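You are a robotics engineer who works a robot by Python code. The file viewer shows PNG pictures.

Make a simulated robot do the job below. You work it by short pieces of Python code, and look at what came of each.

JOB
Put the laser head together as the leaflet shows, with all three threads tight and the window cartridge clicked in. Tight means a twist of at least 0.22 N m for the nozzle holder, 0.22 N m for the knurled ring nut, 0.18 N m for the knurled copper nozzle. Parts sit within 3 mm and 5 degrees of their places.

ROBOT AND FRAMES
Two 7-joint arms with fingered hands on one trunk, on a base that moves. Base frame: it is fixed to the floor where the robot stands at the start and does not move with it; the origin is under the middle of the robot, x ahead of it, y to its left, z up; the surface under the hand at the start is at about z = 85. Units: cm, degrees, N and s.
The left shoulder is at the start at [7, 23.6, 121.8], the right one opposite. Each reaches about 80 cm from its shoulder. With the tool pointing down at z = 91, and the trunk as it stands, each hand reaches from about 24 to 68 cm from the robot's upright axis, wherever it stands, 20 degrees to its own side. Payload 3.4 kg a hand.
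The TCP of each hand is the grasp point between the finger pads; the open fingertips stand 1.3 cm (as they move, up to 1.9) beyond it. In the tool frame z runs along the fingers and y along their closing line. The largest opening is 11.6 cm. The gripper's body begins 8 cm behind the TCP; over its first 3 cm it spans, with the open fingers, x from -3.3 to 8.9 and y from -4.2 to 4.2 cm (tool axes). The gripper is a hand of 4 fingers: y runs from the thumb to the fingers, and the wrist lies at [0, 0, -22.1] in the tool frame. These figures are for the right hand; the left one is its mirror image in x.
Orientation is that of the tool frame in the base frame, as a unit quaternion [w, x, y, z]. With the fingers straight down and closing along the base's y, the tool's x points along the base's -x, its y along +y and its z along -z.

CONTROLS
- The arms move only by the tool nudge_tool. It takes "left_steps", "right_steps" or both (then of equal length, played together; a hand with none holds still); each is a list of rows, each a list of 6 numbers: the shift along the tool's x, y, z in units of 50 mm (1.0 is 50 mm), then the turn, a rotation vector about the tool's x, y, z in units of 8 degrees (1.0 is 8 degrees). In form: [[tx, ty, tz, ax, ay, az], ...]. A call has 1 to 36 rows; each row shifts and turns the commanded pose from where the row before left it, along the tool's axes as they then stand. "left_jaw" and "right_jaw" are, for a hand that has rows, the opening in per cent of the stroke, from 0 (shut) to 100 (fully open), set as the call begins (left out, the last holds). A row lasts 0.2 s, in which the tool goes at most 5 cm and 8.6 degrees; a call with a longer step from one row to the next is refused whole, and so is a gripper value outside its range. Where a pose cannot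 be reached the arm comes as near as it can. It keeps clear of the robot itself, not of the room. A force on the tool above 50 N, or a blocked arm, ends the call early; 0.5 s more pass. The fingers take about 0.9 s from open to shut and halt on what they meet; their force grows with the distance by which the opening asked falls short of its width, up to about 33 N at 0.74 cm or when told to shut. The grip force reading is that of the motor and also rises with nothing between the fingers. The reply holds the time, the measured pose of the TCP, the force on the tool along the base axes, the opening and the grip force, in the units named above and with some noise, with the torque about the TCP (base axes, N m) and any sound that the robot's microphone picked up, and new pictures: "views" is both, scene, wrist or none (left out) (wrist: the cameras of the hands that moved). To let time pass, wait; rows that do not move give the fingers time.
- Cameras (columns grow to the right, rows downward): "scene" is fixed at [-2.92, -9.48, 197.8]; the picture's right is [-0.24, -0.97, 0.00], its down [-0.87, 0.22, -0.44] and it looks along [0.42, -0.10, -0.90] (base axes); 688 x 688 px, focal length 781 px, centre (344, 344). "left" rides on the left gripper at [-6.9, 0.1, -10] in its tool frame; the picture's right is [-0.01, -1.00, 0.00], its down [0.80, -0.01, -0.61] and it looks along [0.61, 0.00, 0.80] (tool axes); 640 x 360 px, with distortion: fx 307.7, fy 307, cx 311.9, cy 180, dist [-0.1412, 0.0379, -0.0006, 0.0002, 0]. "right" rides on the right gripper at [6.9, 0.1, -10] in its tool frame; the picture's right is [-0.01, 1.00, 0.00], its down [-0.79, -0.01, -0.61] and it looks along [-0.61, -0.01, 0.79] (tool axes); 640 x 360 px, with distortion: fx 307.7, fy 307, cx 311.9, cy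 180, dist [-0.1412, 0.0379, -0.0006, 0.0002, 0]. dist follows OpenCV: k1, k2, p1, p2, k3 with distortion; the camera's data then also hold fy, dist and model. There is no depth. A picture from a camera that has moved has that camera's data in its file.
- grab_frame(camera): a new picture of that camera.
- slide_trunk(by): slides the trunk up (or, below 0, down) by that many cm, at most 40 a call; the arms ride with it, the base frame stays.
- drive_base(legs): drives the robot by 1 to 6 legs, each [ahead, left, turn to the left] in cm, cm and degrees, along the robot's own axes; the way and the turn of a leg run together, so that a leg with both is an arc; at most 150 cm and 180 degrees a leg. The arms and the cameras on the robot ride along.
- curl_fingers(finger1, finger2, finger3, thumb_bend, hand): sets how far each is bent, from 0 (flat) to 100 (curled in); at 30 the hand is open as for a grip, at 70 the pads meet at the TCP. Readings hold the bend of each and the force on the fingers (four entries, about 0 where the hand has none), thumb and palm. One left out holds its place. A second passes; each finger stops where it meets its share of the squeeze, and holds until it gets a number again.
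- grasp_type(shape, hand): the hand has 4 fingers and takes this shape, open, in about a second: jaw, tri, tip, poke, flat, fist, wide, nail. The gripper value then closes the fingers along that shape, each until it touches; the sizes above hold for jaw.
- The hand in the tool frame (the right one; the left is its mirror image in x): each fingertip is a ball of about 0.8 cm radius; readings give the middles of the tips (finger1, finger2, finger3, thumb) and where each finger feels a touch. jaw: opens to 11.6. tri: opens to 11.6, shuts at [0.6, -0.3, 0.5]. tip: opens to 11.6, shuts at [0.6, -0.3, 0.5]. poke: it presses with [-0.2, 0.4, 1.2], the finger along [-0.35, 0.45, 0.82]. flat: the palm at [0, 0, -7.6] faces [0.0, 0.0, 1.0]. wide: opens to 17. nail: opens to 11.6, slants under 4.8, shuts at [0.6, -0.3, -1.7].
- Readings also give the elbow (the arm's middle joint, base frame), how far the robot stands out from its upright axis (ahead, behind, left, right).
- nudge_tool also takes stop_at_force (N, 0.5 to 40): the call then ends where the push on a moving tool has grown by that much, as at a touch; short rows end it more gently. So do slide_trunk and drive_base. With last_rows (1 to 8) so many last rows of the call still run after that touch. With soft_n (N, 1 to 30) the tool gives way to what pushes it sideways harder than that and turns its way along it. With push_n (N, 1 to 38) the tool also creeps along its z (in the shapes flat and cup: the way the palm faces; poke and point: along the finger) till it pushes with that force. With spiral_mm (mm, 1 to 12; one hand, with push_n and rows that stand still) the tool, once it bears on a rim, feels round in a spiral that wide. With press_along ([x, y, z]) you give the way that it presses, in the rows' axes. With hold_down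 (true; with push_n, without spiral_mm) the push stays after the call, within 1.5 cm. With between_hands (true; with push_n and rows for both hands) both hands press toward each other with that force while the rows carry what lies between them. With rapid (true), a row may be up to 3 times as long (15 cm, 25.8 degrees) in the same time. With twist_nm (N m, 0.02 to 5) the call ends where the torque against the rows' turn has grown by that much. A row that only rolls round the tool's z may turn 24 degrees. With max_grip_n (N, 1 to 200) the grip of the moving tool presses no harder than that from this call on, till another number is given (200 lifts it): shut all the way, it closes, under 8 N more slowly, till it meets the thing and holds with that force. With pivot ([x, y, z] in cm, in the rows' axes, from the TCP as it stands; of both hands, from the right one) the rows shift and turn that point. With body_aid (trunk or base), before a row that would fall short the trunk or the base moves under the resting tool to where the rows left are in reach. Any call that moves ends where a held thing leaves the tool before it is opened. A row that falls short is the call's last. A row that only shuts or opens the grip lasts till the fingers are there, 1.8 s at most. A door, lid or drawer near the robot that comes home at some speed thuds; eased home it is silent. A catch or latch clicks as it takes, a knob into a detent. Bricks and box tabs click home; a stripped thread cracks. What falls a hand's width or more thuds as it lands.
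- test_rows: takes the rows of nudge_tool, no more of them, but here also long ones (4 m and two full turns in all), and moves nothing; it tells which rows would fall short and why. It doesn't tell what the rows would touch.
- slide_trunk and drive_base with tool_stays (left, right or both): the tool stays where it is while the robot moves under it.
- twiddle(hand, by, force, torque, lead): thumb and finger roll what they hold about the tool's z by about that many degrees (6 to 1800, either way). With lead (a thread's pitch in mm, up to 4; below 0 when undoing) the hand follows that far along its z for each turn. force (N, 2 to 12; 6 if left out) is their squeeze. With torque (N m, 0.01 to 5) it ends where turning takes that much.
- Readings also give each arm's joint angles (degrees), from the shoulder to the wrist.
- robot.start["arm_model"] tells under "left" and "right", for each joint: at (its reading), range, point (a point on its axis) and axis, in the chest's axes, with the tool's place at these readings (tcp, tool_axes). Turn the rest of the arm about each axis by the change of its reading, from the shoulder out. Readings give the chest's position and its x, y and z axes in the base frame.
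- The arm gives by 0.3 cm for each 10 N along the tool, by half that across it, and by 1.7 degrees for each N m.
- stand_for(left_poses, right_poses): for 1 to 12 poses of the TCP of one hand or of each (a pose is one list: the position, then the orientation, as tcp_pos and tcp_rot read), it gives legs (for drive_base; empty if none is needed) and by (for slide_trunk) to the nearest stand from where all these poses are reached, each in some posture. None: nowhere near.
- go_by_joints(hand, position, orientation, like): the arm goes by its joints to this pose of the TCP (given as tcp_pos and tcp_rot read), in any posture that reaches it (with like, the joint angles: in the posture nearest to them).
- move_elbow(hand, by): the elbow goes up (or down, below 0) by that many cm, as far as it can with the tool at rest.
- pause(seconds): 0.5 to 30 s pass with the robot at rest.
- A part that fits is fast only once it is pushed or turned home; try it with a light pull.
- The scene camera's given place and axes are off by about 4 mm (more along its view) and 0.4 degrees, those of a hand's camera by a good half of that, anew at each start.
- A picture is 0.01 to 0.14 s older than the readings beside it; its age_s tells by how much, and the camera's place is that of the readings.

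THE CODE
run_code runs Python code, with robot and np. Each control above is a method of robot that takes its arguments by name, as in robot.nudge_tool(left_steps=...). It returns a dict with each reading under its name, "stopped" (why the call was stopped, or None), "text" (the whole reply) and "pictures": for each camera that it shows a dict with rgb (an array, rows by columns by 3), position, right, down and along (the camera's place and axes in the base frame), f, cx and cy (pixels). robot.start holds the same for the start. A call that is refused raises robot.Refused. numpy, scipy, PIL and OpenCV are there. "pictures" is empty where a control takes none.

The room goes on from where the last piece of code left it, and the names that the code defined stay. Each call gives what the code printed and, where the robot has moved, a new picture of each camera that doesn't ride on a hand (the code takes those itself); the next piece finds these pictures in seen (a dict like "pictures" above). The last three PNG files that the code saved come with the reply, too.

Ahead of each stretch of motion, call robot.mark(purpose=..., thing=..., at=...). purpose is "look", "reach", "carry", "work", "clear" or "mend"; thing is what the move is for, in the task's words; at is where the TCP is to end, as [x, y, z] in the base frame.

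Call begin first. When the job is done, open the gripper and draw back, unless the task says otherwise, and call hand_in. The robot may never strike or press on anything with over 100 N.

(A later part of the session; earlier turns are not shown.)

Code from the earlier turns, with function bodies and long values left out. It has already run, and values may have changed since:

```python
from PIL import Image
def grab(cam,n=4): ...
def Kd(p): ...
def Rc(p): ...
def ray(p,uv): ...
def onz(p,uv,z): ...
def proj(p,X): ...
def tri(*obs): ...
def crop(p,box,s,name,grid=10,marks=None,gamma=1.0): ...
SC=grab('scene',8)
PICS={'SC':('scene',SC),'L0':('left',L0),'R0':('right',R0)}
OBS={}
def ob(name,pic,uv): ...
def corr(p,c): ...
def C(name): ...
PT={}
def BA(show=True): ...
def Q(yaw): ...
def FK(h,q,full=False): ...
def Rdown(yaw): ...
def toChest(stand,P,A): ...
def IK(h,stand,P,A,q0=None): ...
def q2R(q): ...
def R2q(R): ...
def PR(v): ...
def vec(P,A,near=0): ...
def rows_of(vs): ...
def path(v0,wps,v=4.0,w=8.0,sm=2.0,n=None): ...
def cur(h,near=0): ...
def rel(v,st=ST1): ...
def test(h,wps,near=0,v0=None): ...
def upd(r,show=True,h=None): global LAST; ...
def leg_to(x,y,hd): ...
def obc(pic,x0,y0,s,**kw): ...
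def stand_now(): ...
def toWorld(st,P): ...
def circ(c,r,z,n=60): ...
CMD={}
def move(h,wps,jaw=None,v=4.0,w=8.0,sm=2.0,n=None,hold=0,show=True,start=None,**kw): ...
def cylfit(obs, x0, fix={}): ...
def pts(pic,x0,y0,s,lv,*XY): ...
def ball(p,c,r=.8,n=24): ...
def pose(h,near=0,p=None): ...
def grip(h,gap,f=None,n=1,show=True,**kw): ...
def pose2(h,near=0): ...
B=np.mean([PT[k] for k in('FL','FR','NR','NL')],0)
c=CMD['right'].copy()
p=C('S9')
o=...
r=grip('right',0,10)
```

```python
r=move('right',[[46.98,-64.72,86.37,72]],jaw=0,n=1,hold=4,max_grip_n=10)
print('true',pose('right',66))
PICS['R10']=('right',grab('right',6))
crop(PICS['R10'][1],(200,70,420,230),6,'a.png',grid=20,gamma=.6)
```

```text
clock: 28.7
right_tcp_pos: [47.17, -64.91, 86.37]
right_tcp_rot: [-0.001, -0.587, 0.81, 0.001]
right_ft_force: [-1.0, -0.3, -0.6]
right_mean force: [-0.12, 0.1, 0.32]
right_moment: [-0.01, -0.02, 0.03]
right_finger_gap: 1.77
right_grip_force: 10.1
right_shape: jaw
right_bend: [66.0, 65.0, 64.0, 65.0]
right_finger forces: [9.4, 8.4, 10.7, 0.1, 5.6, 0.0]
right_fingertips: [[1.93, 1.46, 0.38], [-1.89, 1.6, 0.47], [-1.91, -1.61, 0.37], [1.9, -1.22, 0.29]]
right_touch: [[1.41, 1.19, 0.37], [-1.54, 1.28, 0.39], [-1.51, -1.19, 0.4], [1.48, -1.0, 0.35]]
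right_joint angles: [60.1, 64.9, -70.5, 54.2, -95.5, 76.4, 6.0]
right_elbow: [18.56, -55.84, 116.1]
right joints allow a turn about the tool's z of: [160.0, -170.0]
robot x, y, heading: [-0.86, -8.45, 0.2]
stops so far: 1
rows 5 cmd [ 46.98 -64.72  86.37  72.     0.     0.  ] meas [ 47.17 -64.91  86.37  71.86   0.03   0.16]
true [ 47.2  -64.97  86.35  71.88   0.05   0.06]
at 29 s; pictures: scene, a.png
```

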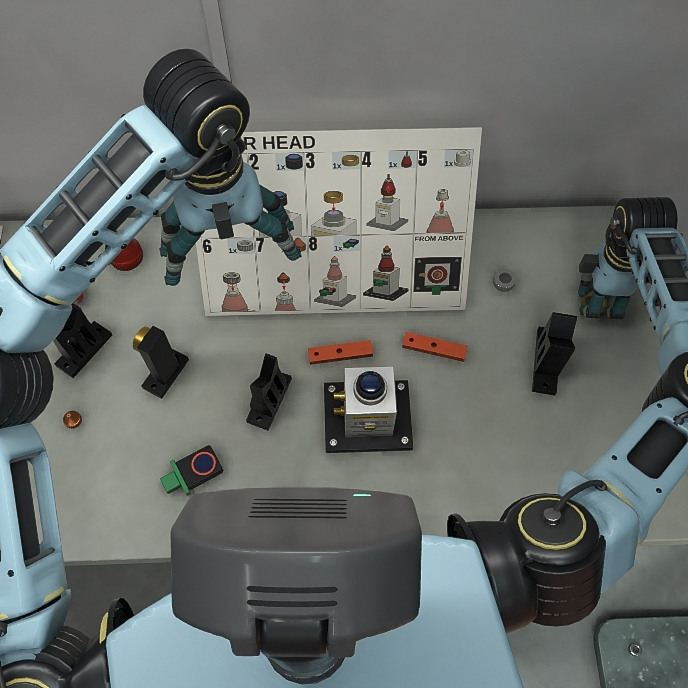

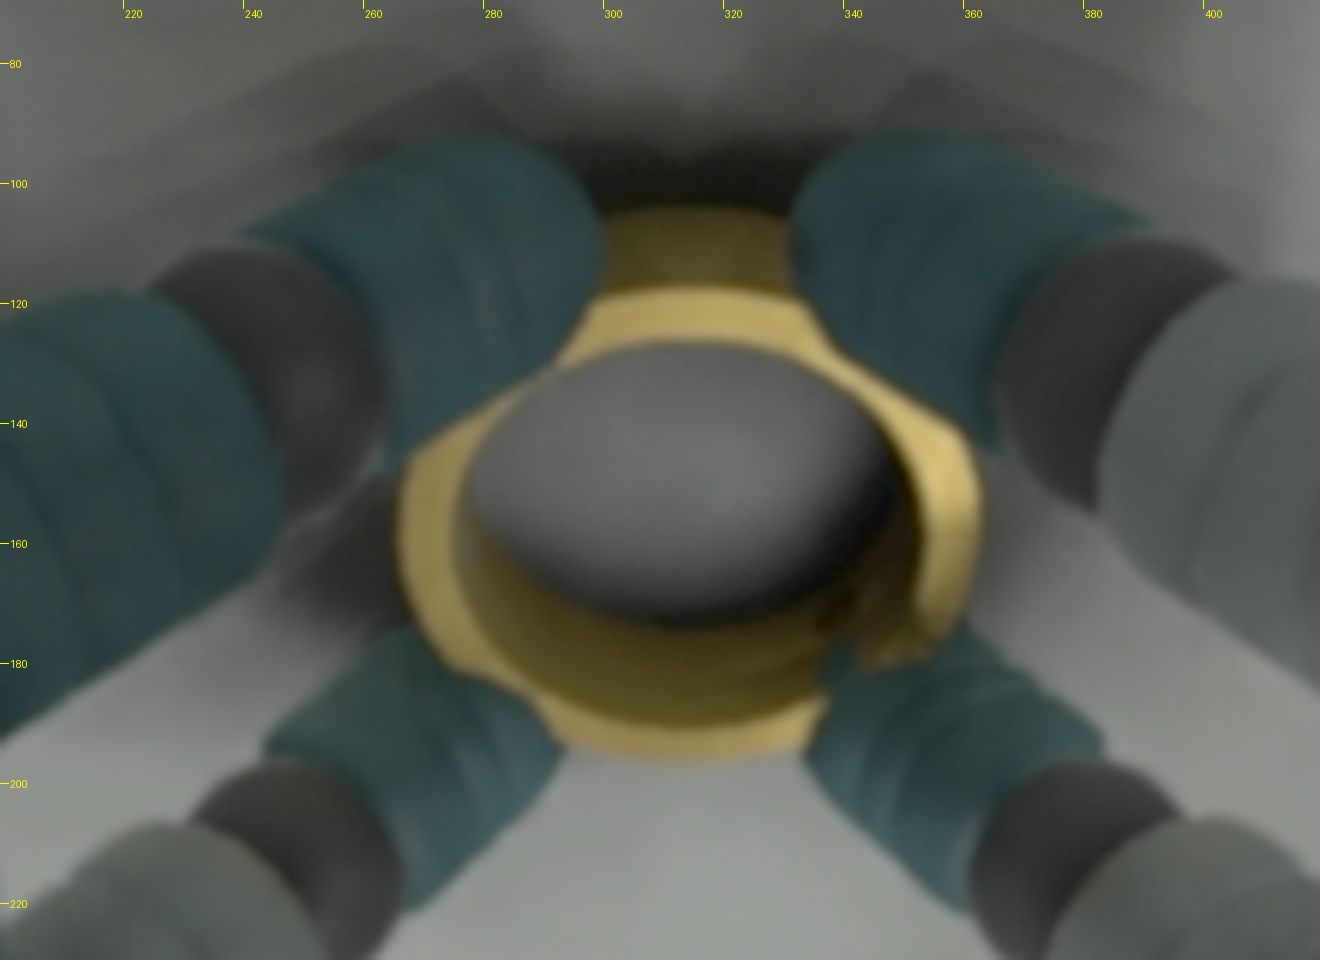

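```python
robot.mark(purpose='carry',thing='spacer ring',at=[37.05,-24.07,99.5])
r=move('right',[[47.0,-64.7,102.5,72],[37.1,-23.97,102.5,66],[37.1,-23.97,100.4,66]],v=[3.2,4.2,1.2],sm=3,max_grip_n=6)
print('true',pose('right',66))
PICS['R11']=('right',grab('right',6));PICS['L11']=('left',grab('left',6))
crop(PICS['R11'][1],(190,20,440,230),6,'a.png',grid=20,gamma=.7)
crop(PICS['L11'][1],(370,50,490,170),10,'b.png',grid=20,gamma=.7)
```

```text
clock: 33.1
right_tcp_pos: [37.12, -24.14, 100.38]
right_tcp_rot: [0.001, -0.546, 0.838, 0.0]
right_ft_force: [-0.7, 0.2, -0.2]
right_moment: [-0.01, 0.02, 0.0]
right_finger_gap: 1.78
right_grip_force: 5.9
right_shape: jaw
right_bend: [66.0, 64.0, 64.0, 65.0]
right_finger forces: [5.9, 5.1, 6.9, 0.0, 3.2, 0.1]
right_fingertips: [[1.96, 1.46, 0.42], [-1.96, 1.68, 0.39], [-1.85, -1.69, 0.48], [1.86, -1.39, 0.41]]
right_touch: [[1.38, 1.23, 0.38], [-1.59, 1.27, 0.44], [-1.56, -1.19, 0.4], [1.32, -1.0, 0.36]]
right_joint angles: [74.4, 51.0, -72.7, 124.8, -95.4, 99.6, 95.7]
right_elbow: [24.79, -51.56, 117.81]
right joints allow a turn about the tool's z of: [70.0, -260.0]
robot x, y, heading: [-0.86, -8.45, 0.3]
stops so far: 1
rows 20 cmd [ 37.1  -23.97 100.4   66.     0.     0.  ] meas [ 37.12 -24.14 100.38  66.17   0.06  -0.1 ]
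true [ 37.27 -24.15 100.4   66.29   0.23  -0.11]
at 33 s; pictures: scene, a.png, b.png
```

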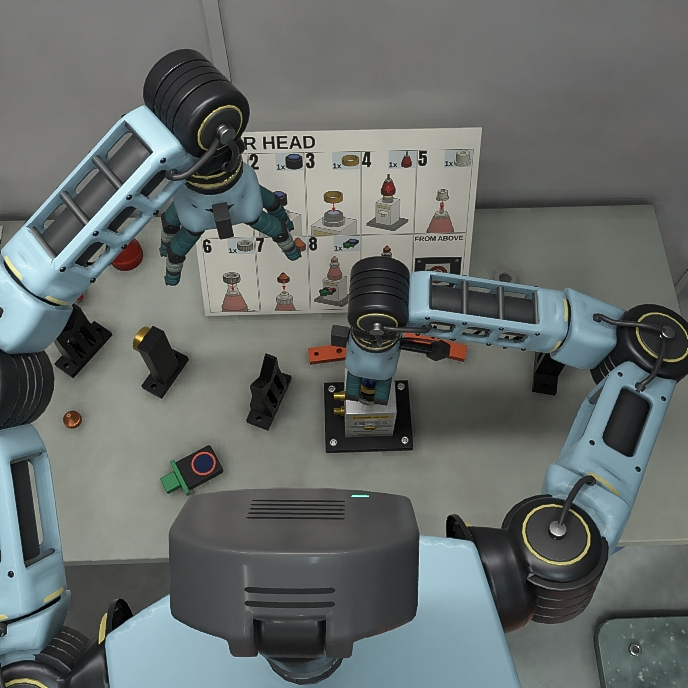

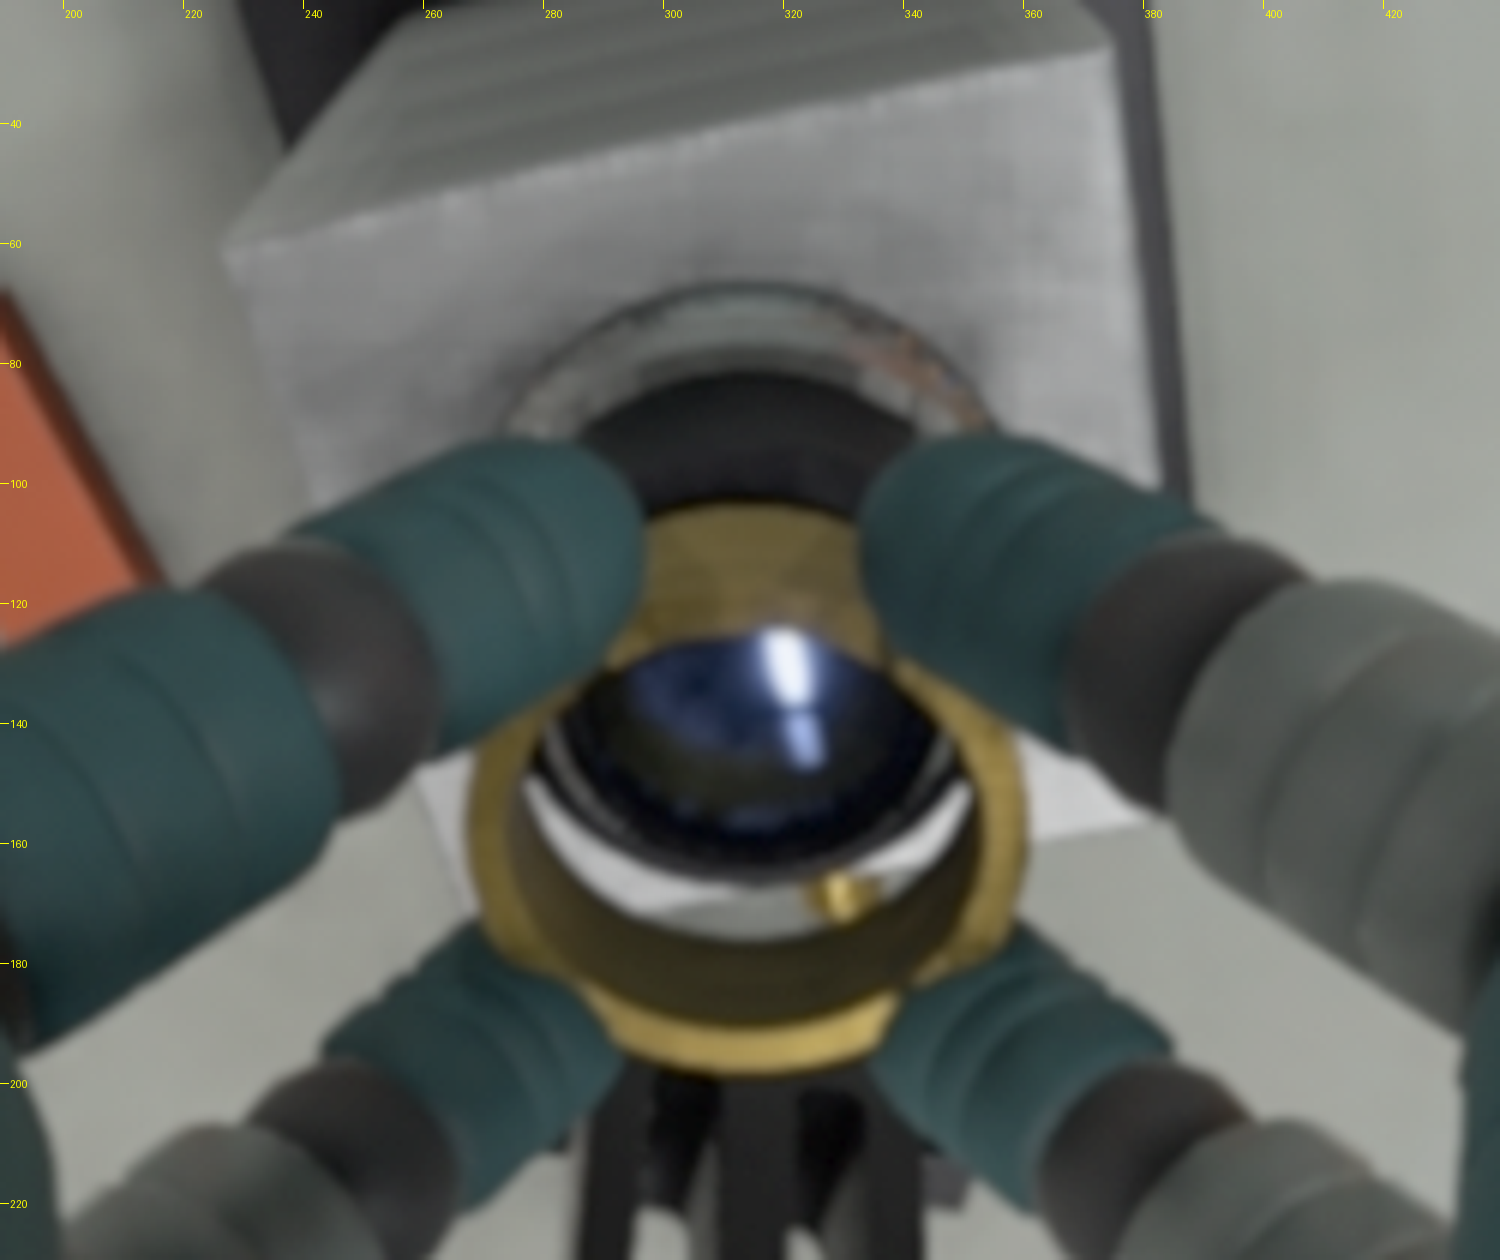

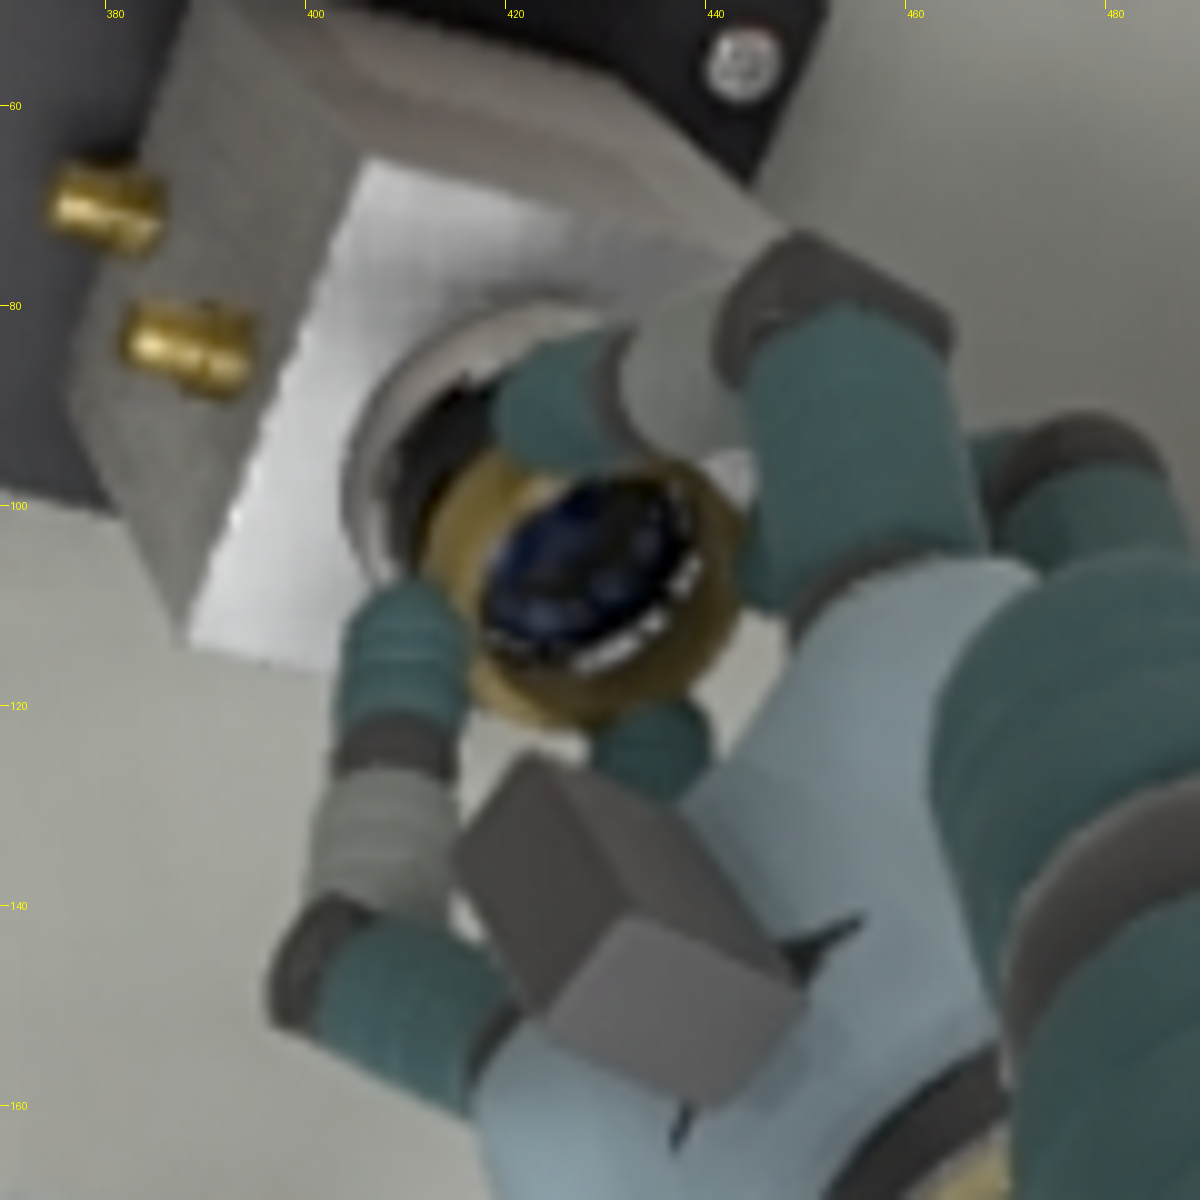

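```python
p=C('R11')
for k,XY in dict(FR=(222,248),NR=(1115,45)).items(): print(k,PT[k],onz(p,(190+XY[0]/6-.5,20+XY[1]/6-.5),PT[k][2]))
o=pts('R11',190,20,6,'t',(466,830),(1029,830),(748,1075))+pts('R11',190,20,6,'b',(748,502))+pts('R11',190,20,6,'i',(748,1028),(748,632),(503,830),(985,830))+pts('R11',190,20,6,'j',(748,941))
for zt in(100.1,100.2,100.3):
    d=cylfit(o,dict(x=37,y=-24.2,zb=99,zj=99),fix=dict(r=1.93,ri=1.53,rj=1.53,zt=zt,zi=zt))
o=pts('R11',190,20,6,'t',(748,886),(530,745),(970,745))
d=cylfit(o,dict(x=37,y=-24.2),fix=dict(r=1.9,zt=98.1))
print(B)
```

```text
FR [ 39.71 -28.19  95.99] [ 39.85 -28.22  95.99]
NR [ 32.95 -26.77  95.99] [ 33.03 -26.79  95.99]
{'x': (37.32, 0.01), 'y': (-23.89, 0.01), 'zb': (98.77, 0.06), 'zj': (99.11, 0.03)} res [-0.9 -0.4  2.4  0.   1.2  2.8  2.8  2.2  0. ]
{'x': (37.29, 0.01), 'y': (-23.95, 0.01), 'zb': (98.93, 0.05), 'zj': (99.21, 0.03)} res [-1.4 -0.8  2.   0.   0.9  2.3  2.4  1.8  0. ]
{'x': (37.27, 0.01), 'y': (-24.02, 0.01), 'zb': (99.09, 0.05), 'zj': (99.3, 0.03)} res [-1.9 -1.3  1.7  0.   0.6  1.9  2.   1.4  0. ]
{'x': (37.19, 0.02), 'y': (-24.08, 0.02)} res [ 1.2 -1.7 -1.7]
[ 37.05 -24.07  96.01]
at 33 s; pictures: none, as the robot has not moved
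```

```python
r=move('right',[[37.03,-24.07,100.1,66],[37.03,-24.07,99.1,66]],v=0.25,sm=0,hold=1,stop_at_force=4)
print('true',pose('right',66))
PICS['R12']=('right',grab('right',6));PICS['L12']=('left',grab('left',6))
crop(PICS['R12'][1],(190,20,440,230),6,'a.png',grid=20,gamma=.7)
crop(PICS['L12'][1],(370,50,490,170),10,'b.png',grid=20,gamma=.7)
```

```text
clock: 35.1
right_tcp_pos: [37.14, -24.13, 99.49]
right_tcp_rot: [0.001, -0.546, 0.838, 0.0]
right_ft_force: [-0.2, -0.6, 0.2]
right_moment: [-0.03, 0.0, -0.03]
right_finger_gap: 1.79
right_grip_force: 5.8
right_shape: jaw
right_bend: [66.0, 64.0, 64.0, 65.0]
right_finger forces: [6.4, 5.2, 7.3, 0.1, 3.4, 0.1]
right_fingertips: [[1.96, 1.46, 0.42], [-1.96, 1.68, 0.39], [-1.9, -1.59, 0.41], [1.86, -1.39, 0.41]]
right_touch: [[1.38, 1.25, 0.33], [-1.48, 1.3, 0.37], [-1.47, -1.22, 0.4], [1.47, -0.98, 0.46]]
right_joint angles: [73.4, 51.3, -73.3, 125.0, -96.6, 98.7, 95.5]
right_elbow: [24.56, -51.85, 117.48]
right joints allow a turn about the tool's z of: [80.0, -260.0]
robot x, y, heading: [-0.86, -8.45, 0.3]
stops so far: 1
stopped in row 7 (right hand): the force on the tool changed by as much as was asked; the commanded pose now lies on the row's line, as far along as the tool got
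rows 7 cmd [ 37.14 -24.13  99.49  66.17   0.06  -0.1 ] meas [ 37.14 -24.13  99.49  66.17   0.06  -0.1 ]
true [ 37.16 -24.18  99.57  66.23   0.17  -0.03]
at 35 s; pictures: scene, a.png, b.png
```

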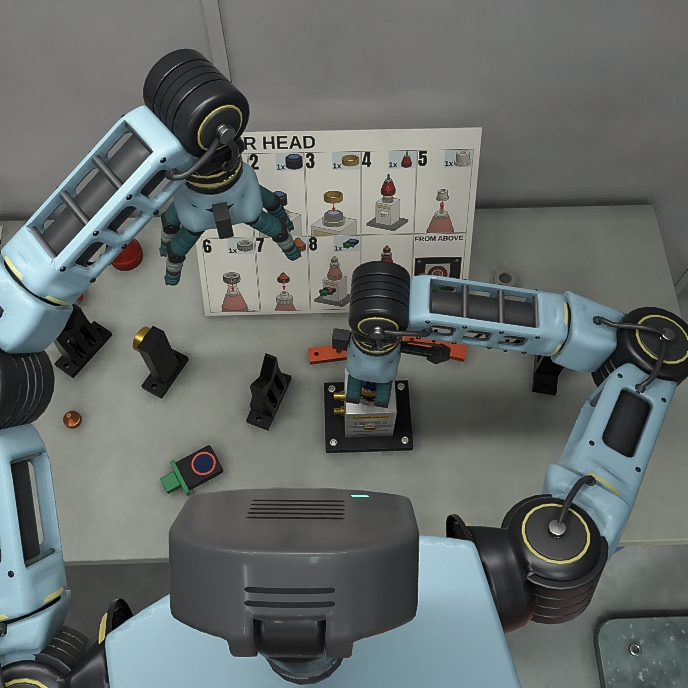

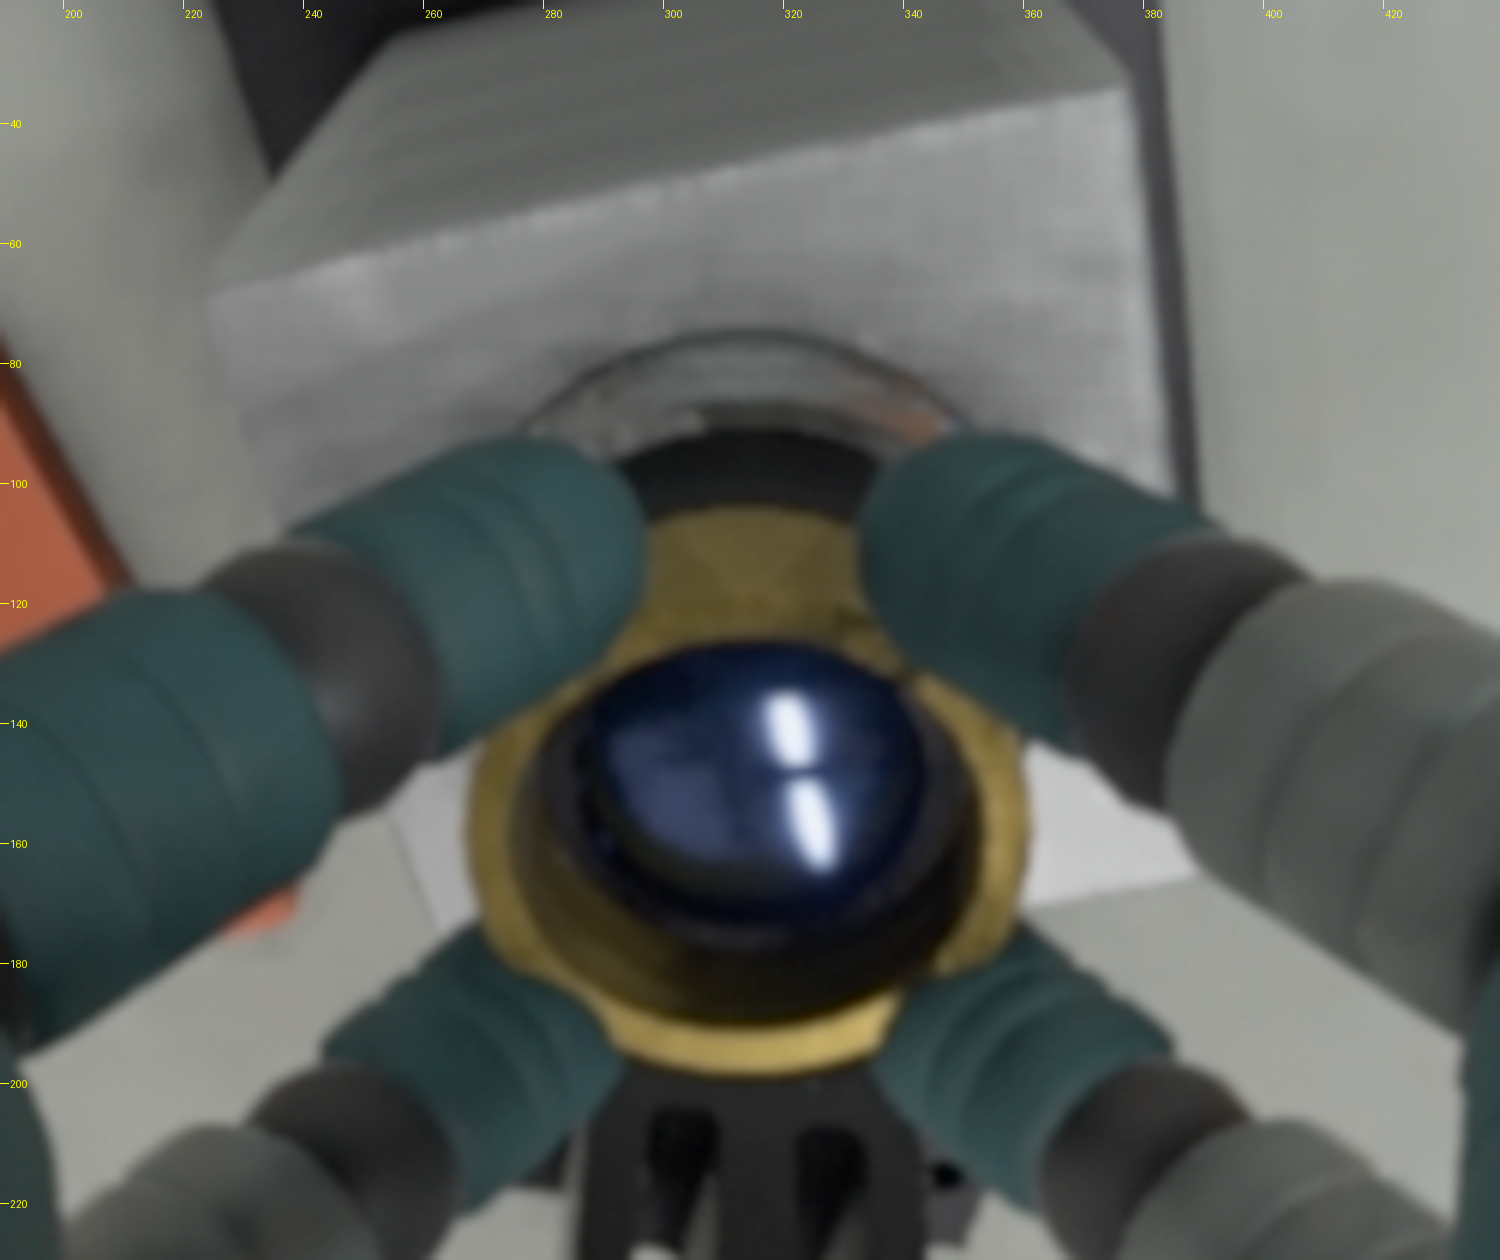

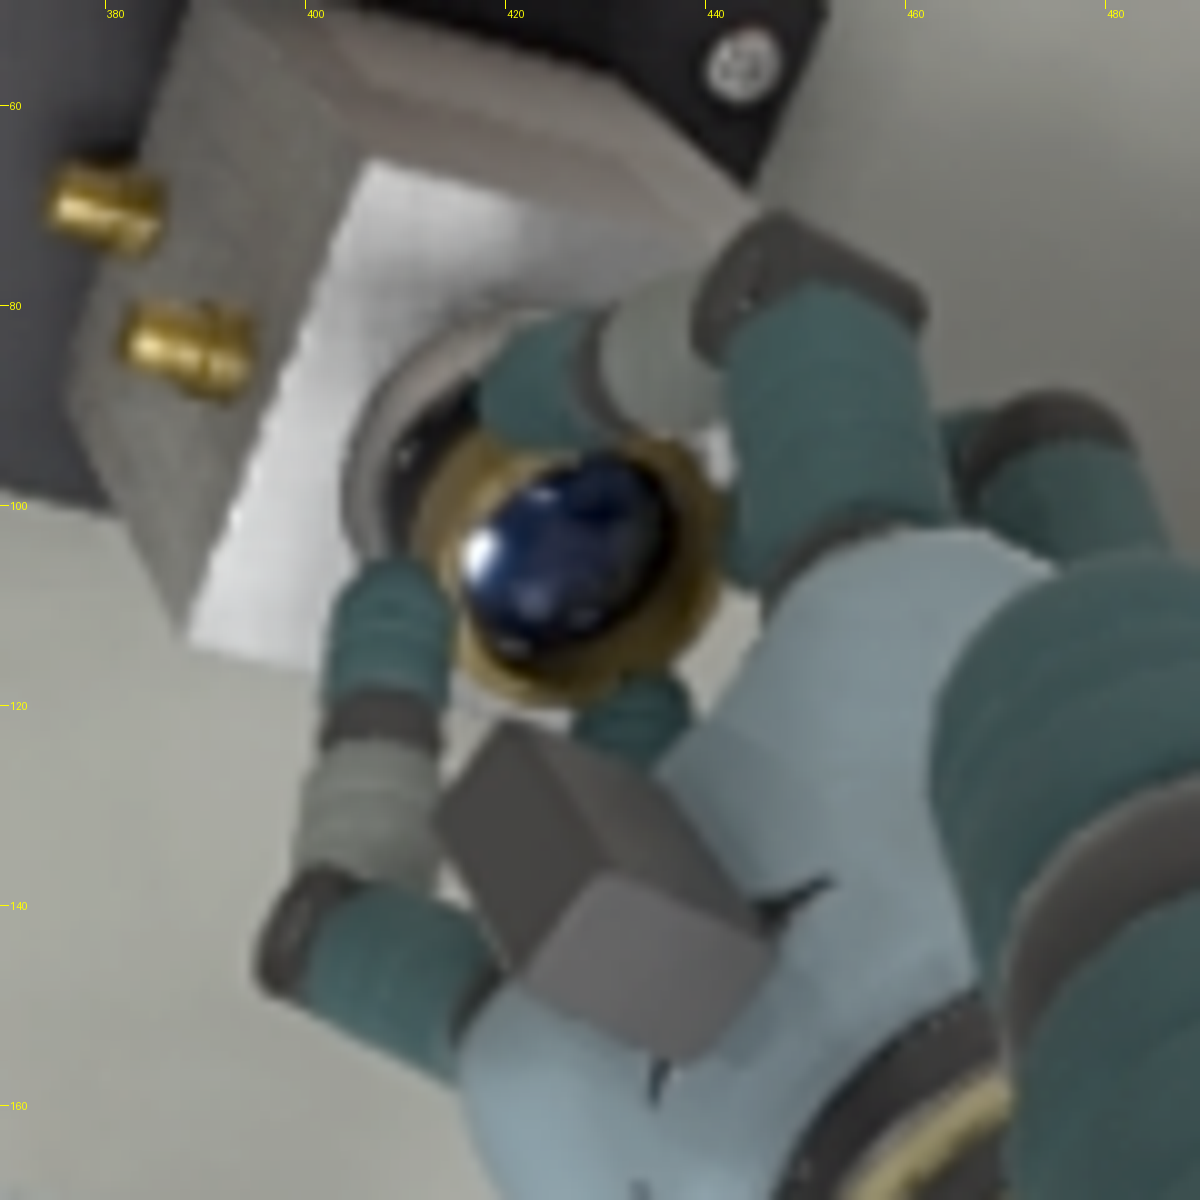

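```python
PICS['S12']=('scene',grab('scene',6))
TD=np.array([np.cos(np.radians(-11.9)),np.sin(np.radians(-11.9)),0]);TL=np.array([-TD[1],TD[0],0])
def dl(P): return np.array([P@TD,P@TL,P[2]])
for nm,o in dict(botR=[('SC',(465.5,309.5)),('R2',(378.5,122.5)),('R0',(328.5,116.5))],topR=[('SC',(481.5,127.3)),('R2',(374,325)),('R0',(308,322))],topL=[('SC',(182,133)),('R2',(621,337)),('R0',(576,336))]).items():
    X,e=tri(*[(C(a),b) for a,b in o]);print(nm,X,dl(X),e)
print('side back',dl(onz(C('R2'),(347,208),85)),'botL',dl(onz(C('SC'),(205.5,315.5),85)))
print('nut',dl(PT['nut']),PT['nut'],'back edge',dl(onz(C('SC'),(560,207),85)),dl(onz(C('R2'),(250,193),85)),dl(onz(C('S12'),(15,222),85)))
crop(C('S12'),(310,300,420,410),10,'a.png',gamma=.7)
crop(C('L12'),(0,0,640,360),2,'b.png',grid=40,gamma=.8)
```

```text
botR [ 50.87 -44.08  85.84] [ 58.87 -32.64  85.84] [0.09, 0.14, 0.19]
topR [ 65.54 -47.22 111.62] [ 73.86 -32.69 111.62] [0.16, 0.03, 0.13]
topL [ 74.52  -6.25 111.51] [ 74.21   9.25 111.51] [0.21, 0.09, 0.12]
side back [ 78.43 -32.5   85.  ] botL [59.63  9.44 85.  ]
nut [ 64.09 -39.61  86.5 ] [ 54.55 -51.97  86.5 ] back edge [ 78.94 -51.51  85.  ] [ 78.4  -51.65  85.  ] [79.   42.91 85.  ]
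at 35 s; pictures: a.png, b.png
```

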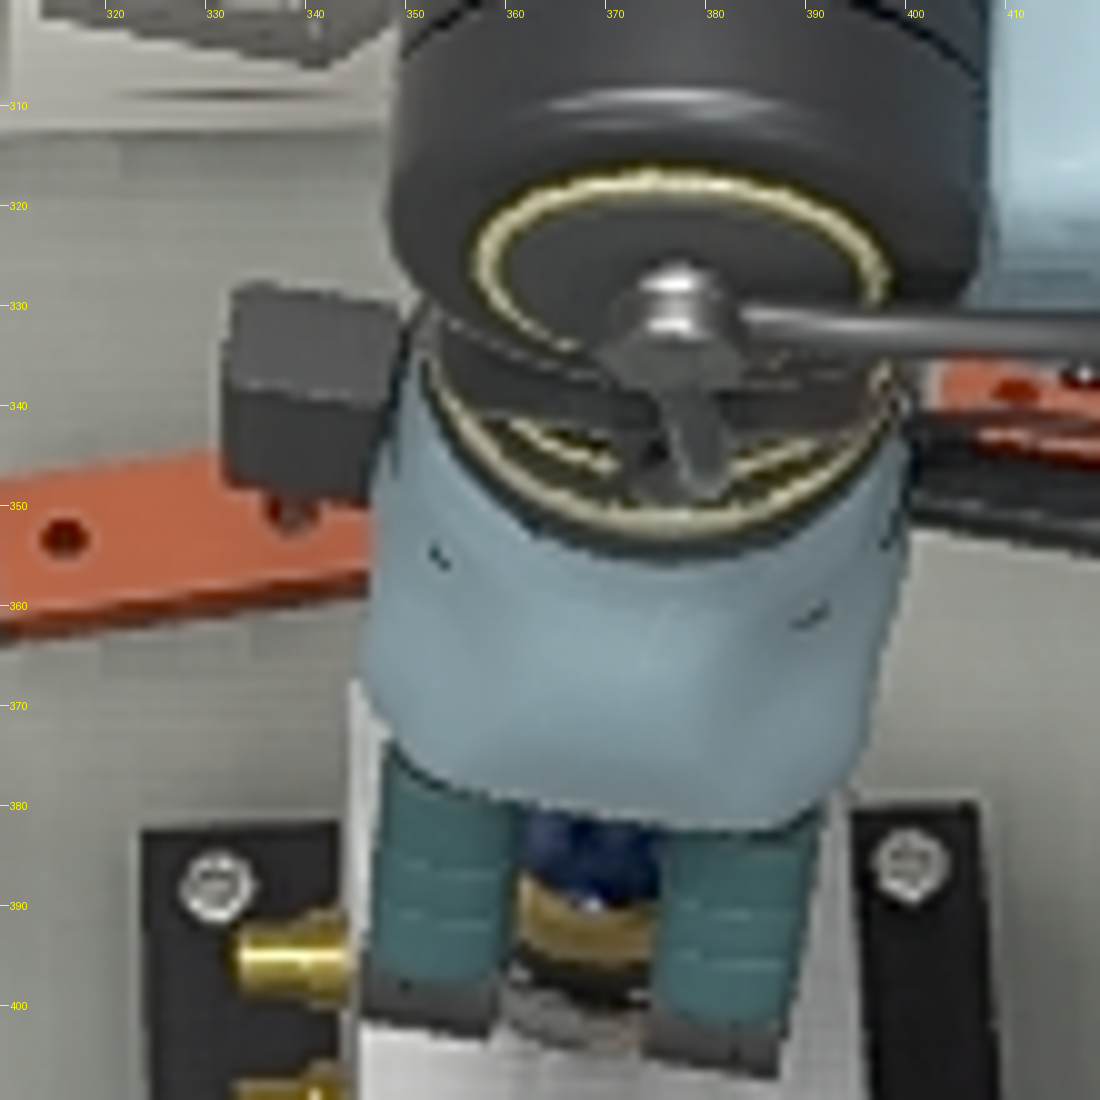

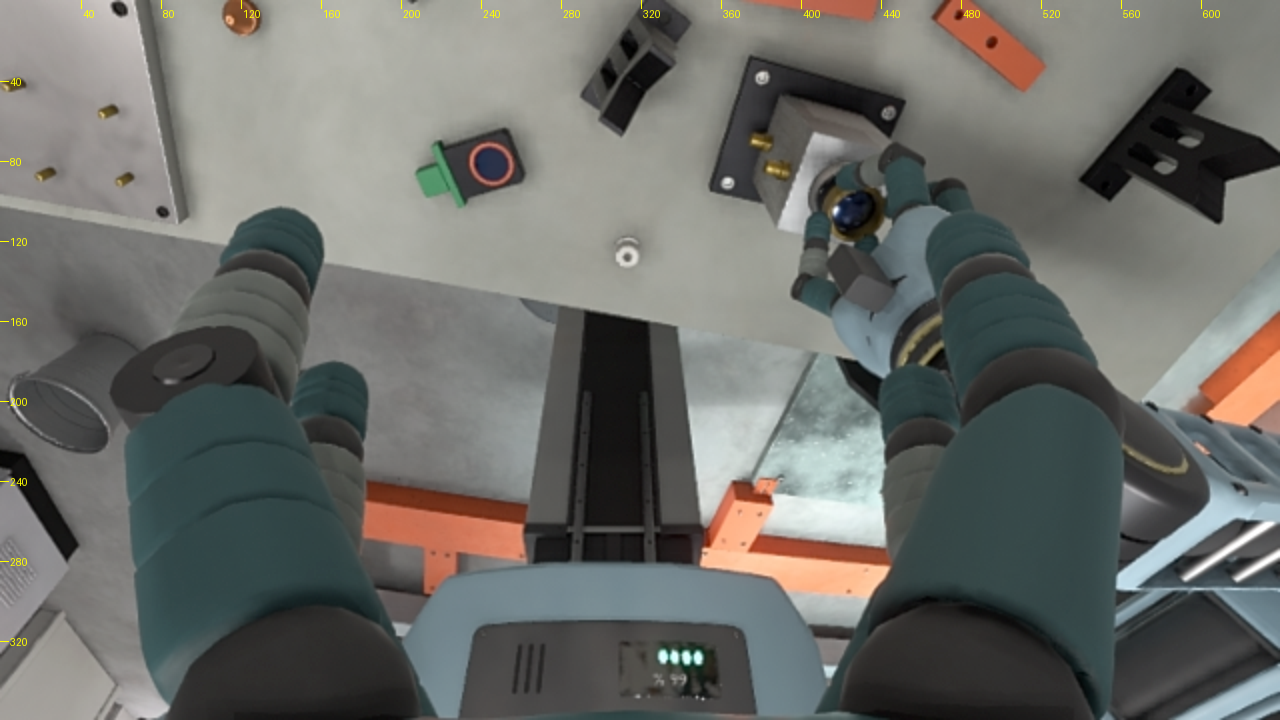

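```python
X,e=tri((C('S12'),(310+232/10-.5,300+285/10-.5)),(C('L12'),(370+607/10-.5,50+873/10-.5)));v=pose2('right',66);P,A=PR(v);print('block',A.T@(X-P),e)
X,e=tri((C('S12'),(310+222/10-.5,300+388/10-.5)),(C('L12'),(370+522/10-.5,50+978/10-.5)));print('block',A.T@(X-P),e)
X,e=tri((C('S12'),(310+226/10-.5,300+485/10-.5)),(C('L12'),(370+433/10-.5,50+820/10-.5)));print('block',A.T@(X-P),e)
w=Image.new('RGB',(1440,1260))
for i,n in enumerate(('L0','L2')): w.paste(crop(C(n),(400,150,640,360),3,None,grid=20,gamma=.6),(720*i,0))
for i,n in enumerate(('L3','L9')): w.paste(crop(C(n),(400,150,640,360),3,None,grid=20,gamma=.6),(720*i,630))
w.save('a.png')
```

```text
block [ -5.27  -0.54 -12.41] [0.05, 0.05]
block [ -5.17   0.75 -12.16] [0.05, 0.05]
block [-5.18  0.72 -9.29] [0.01, 0.01]
at 35 s; pictures: a.png
```

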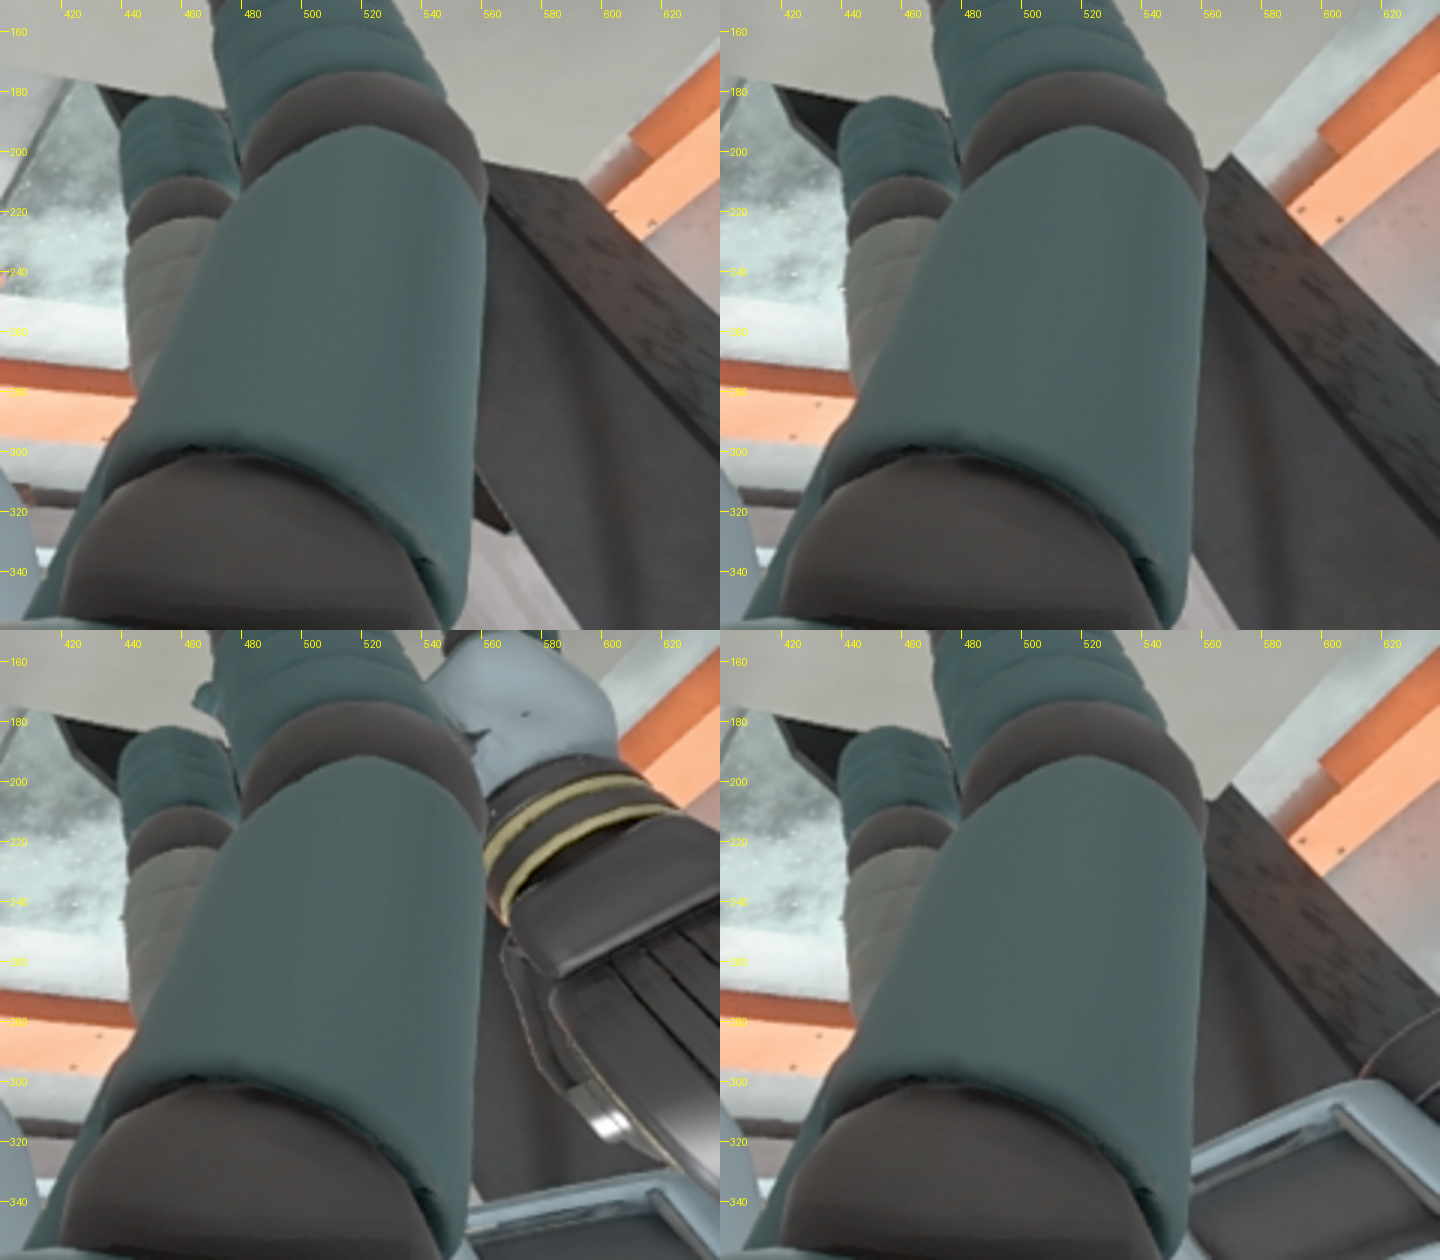

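```python
def vline(*obs):
    A=[];b=[]
    for pn,uv in obs:
        o,v=ray(C(pn),uv);n=np.array([-v[1],v[0]]);n/=np.linalg.norm(n);A.append(n);b.append(n@o[:2])
    return np.linalg.lstsq(np.array(A),np.array(b),rcond=None)[0]
print('mid',vline(('L0',(563,216)),('L0',(639,299)),('L2',(563,235)),('L2',(639,327))))
print('left',vline(('L0',(558,305)),('L0',(593,359)),('L2',(557,333)),('L2',(573,359))))
print('right',vline(('L0',(593,210)),('L0',(639,254)),('L2',(570,201)),('L2',(639,272))))
print('plate corner',onz(C('SC'),(598,620),3),'foot',onz(C('L2'),(418,178),3),onz(C('L0'),(432,178),3))
```

```text
mid [-20.74 -96.3 ]
left [ -53.99 -101.16]
right [ -23.37 -115.8 ]
plate corner [  3.62 -74.29   3.  ] foot [-46.72 -68.05   3.  ] [-45.21 -67.36   3.  ]
at 35 s; pictures: none, as the robot has not moved
```

```python
c=CMD['right'].copy(); c[4:]=0;c[3]=66; CMD['right']=c
robot.mark(purpose='clear',thing='spacer ring',at=[37.1,-24.1,104])
r=grip('right',4.0,show=False); print(r['right_finger_gap'],r['right_ft_force'])
robot.mark(purpose='reach',thing='knurled ring nut',at=[54.5,-51.95,86.5])
r=move('right',[[c[0],c[1],104,66],[51.5,-51.8,103.5,84],[54.45,-51.95,97,84],[54.45,-51.95,91.5,84]],v=[2.5,4.5,3.5,3],sm=2.5)
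print('true',pose('right',66))
PICS['R13']=('right',grab('right',6));PICS['L13']=('left',grab('left',6));PICS['S13']=('scene',grab('scene',6))
crop(PICS['R13'][1],(250,40,380,160),10,'a.png',grid=20,gamma=.8)
p=C('L13');crop(p,(385,60,465,130),12,'b.png',grid=20,gamma=.7,marks=proj(p,np.r_[circ(B,1.93,B[2]+3.3),circ(B,1.93,B[2]+2.1)]))
p=C('S13');crop(p,(335,355,405,425),12,'c.png',grid=20,gamma=.7,marks=proj(p,np.r_[circ(B,1.93,B[2]+3.3),circ(B,1.93,B[2]+2.1)]))
```

```text
4.27 [0.0, 0.2, 0.6]
clock: 39.9
right_tcp_pos: [54.44, -51.73, 91.35]
right_tcp_rot: [0.0, -0.669, 0.743, 0.002]
right_ft_force: [-0.1, 0.4, 0.8]
right_moment: [0.0, 0.01, 0.04]
right_finger_gap: 4.21
right_grip_force: 0.0
right_shape: jaw
right_bend: [56.0, 56.0, 56.0, 55.0]
right_finger forces: [0.0, 0.1, 0.0, 0.0, 0.1, 0.0]
right_fingertips: [[1.94, 2.84, 0.41], [-1.85, 2.84, 0.4], [-1.93, -2.8, 0.38], [1.9, -2.74, 0.37]]
right_joint angles: [69.0, 52.8, -70.2, 60.9, -102.2, 86.2, 12.3]
right_elbow: [23.75, -52.17, 116.38]
right joints allow a turn about the tool's z of: [160.0, -180.0]
robot x, y, heading: [-0.86, -8.45, 0.3]
stops so far: 1
rows 16 cmd [ 54.45 -51.95  91.5   84.     0.     0.  ] meas [ 54.44 -51.73  91.35  84.     0.17   0.15]
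true [ 54.62 -51.9   91.35  84.01   0.24   0.07]
at 40 s; pictures: scene, a.png, b.png, c.png
```

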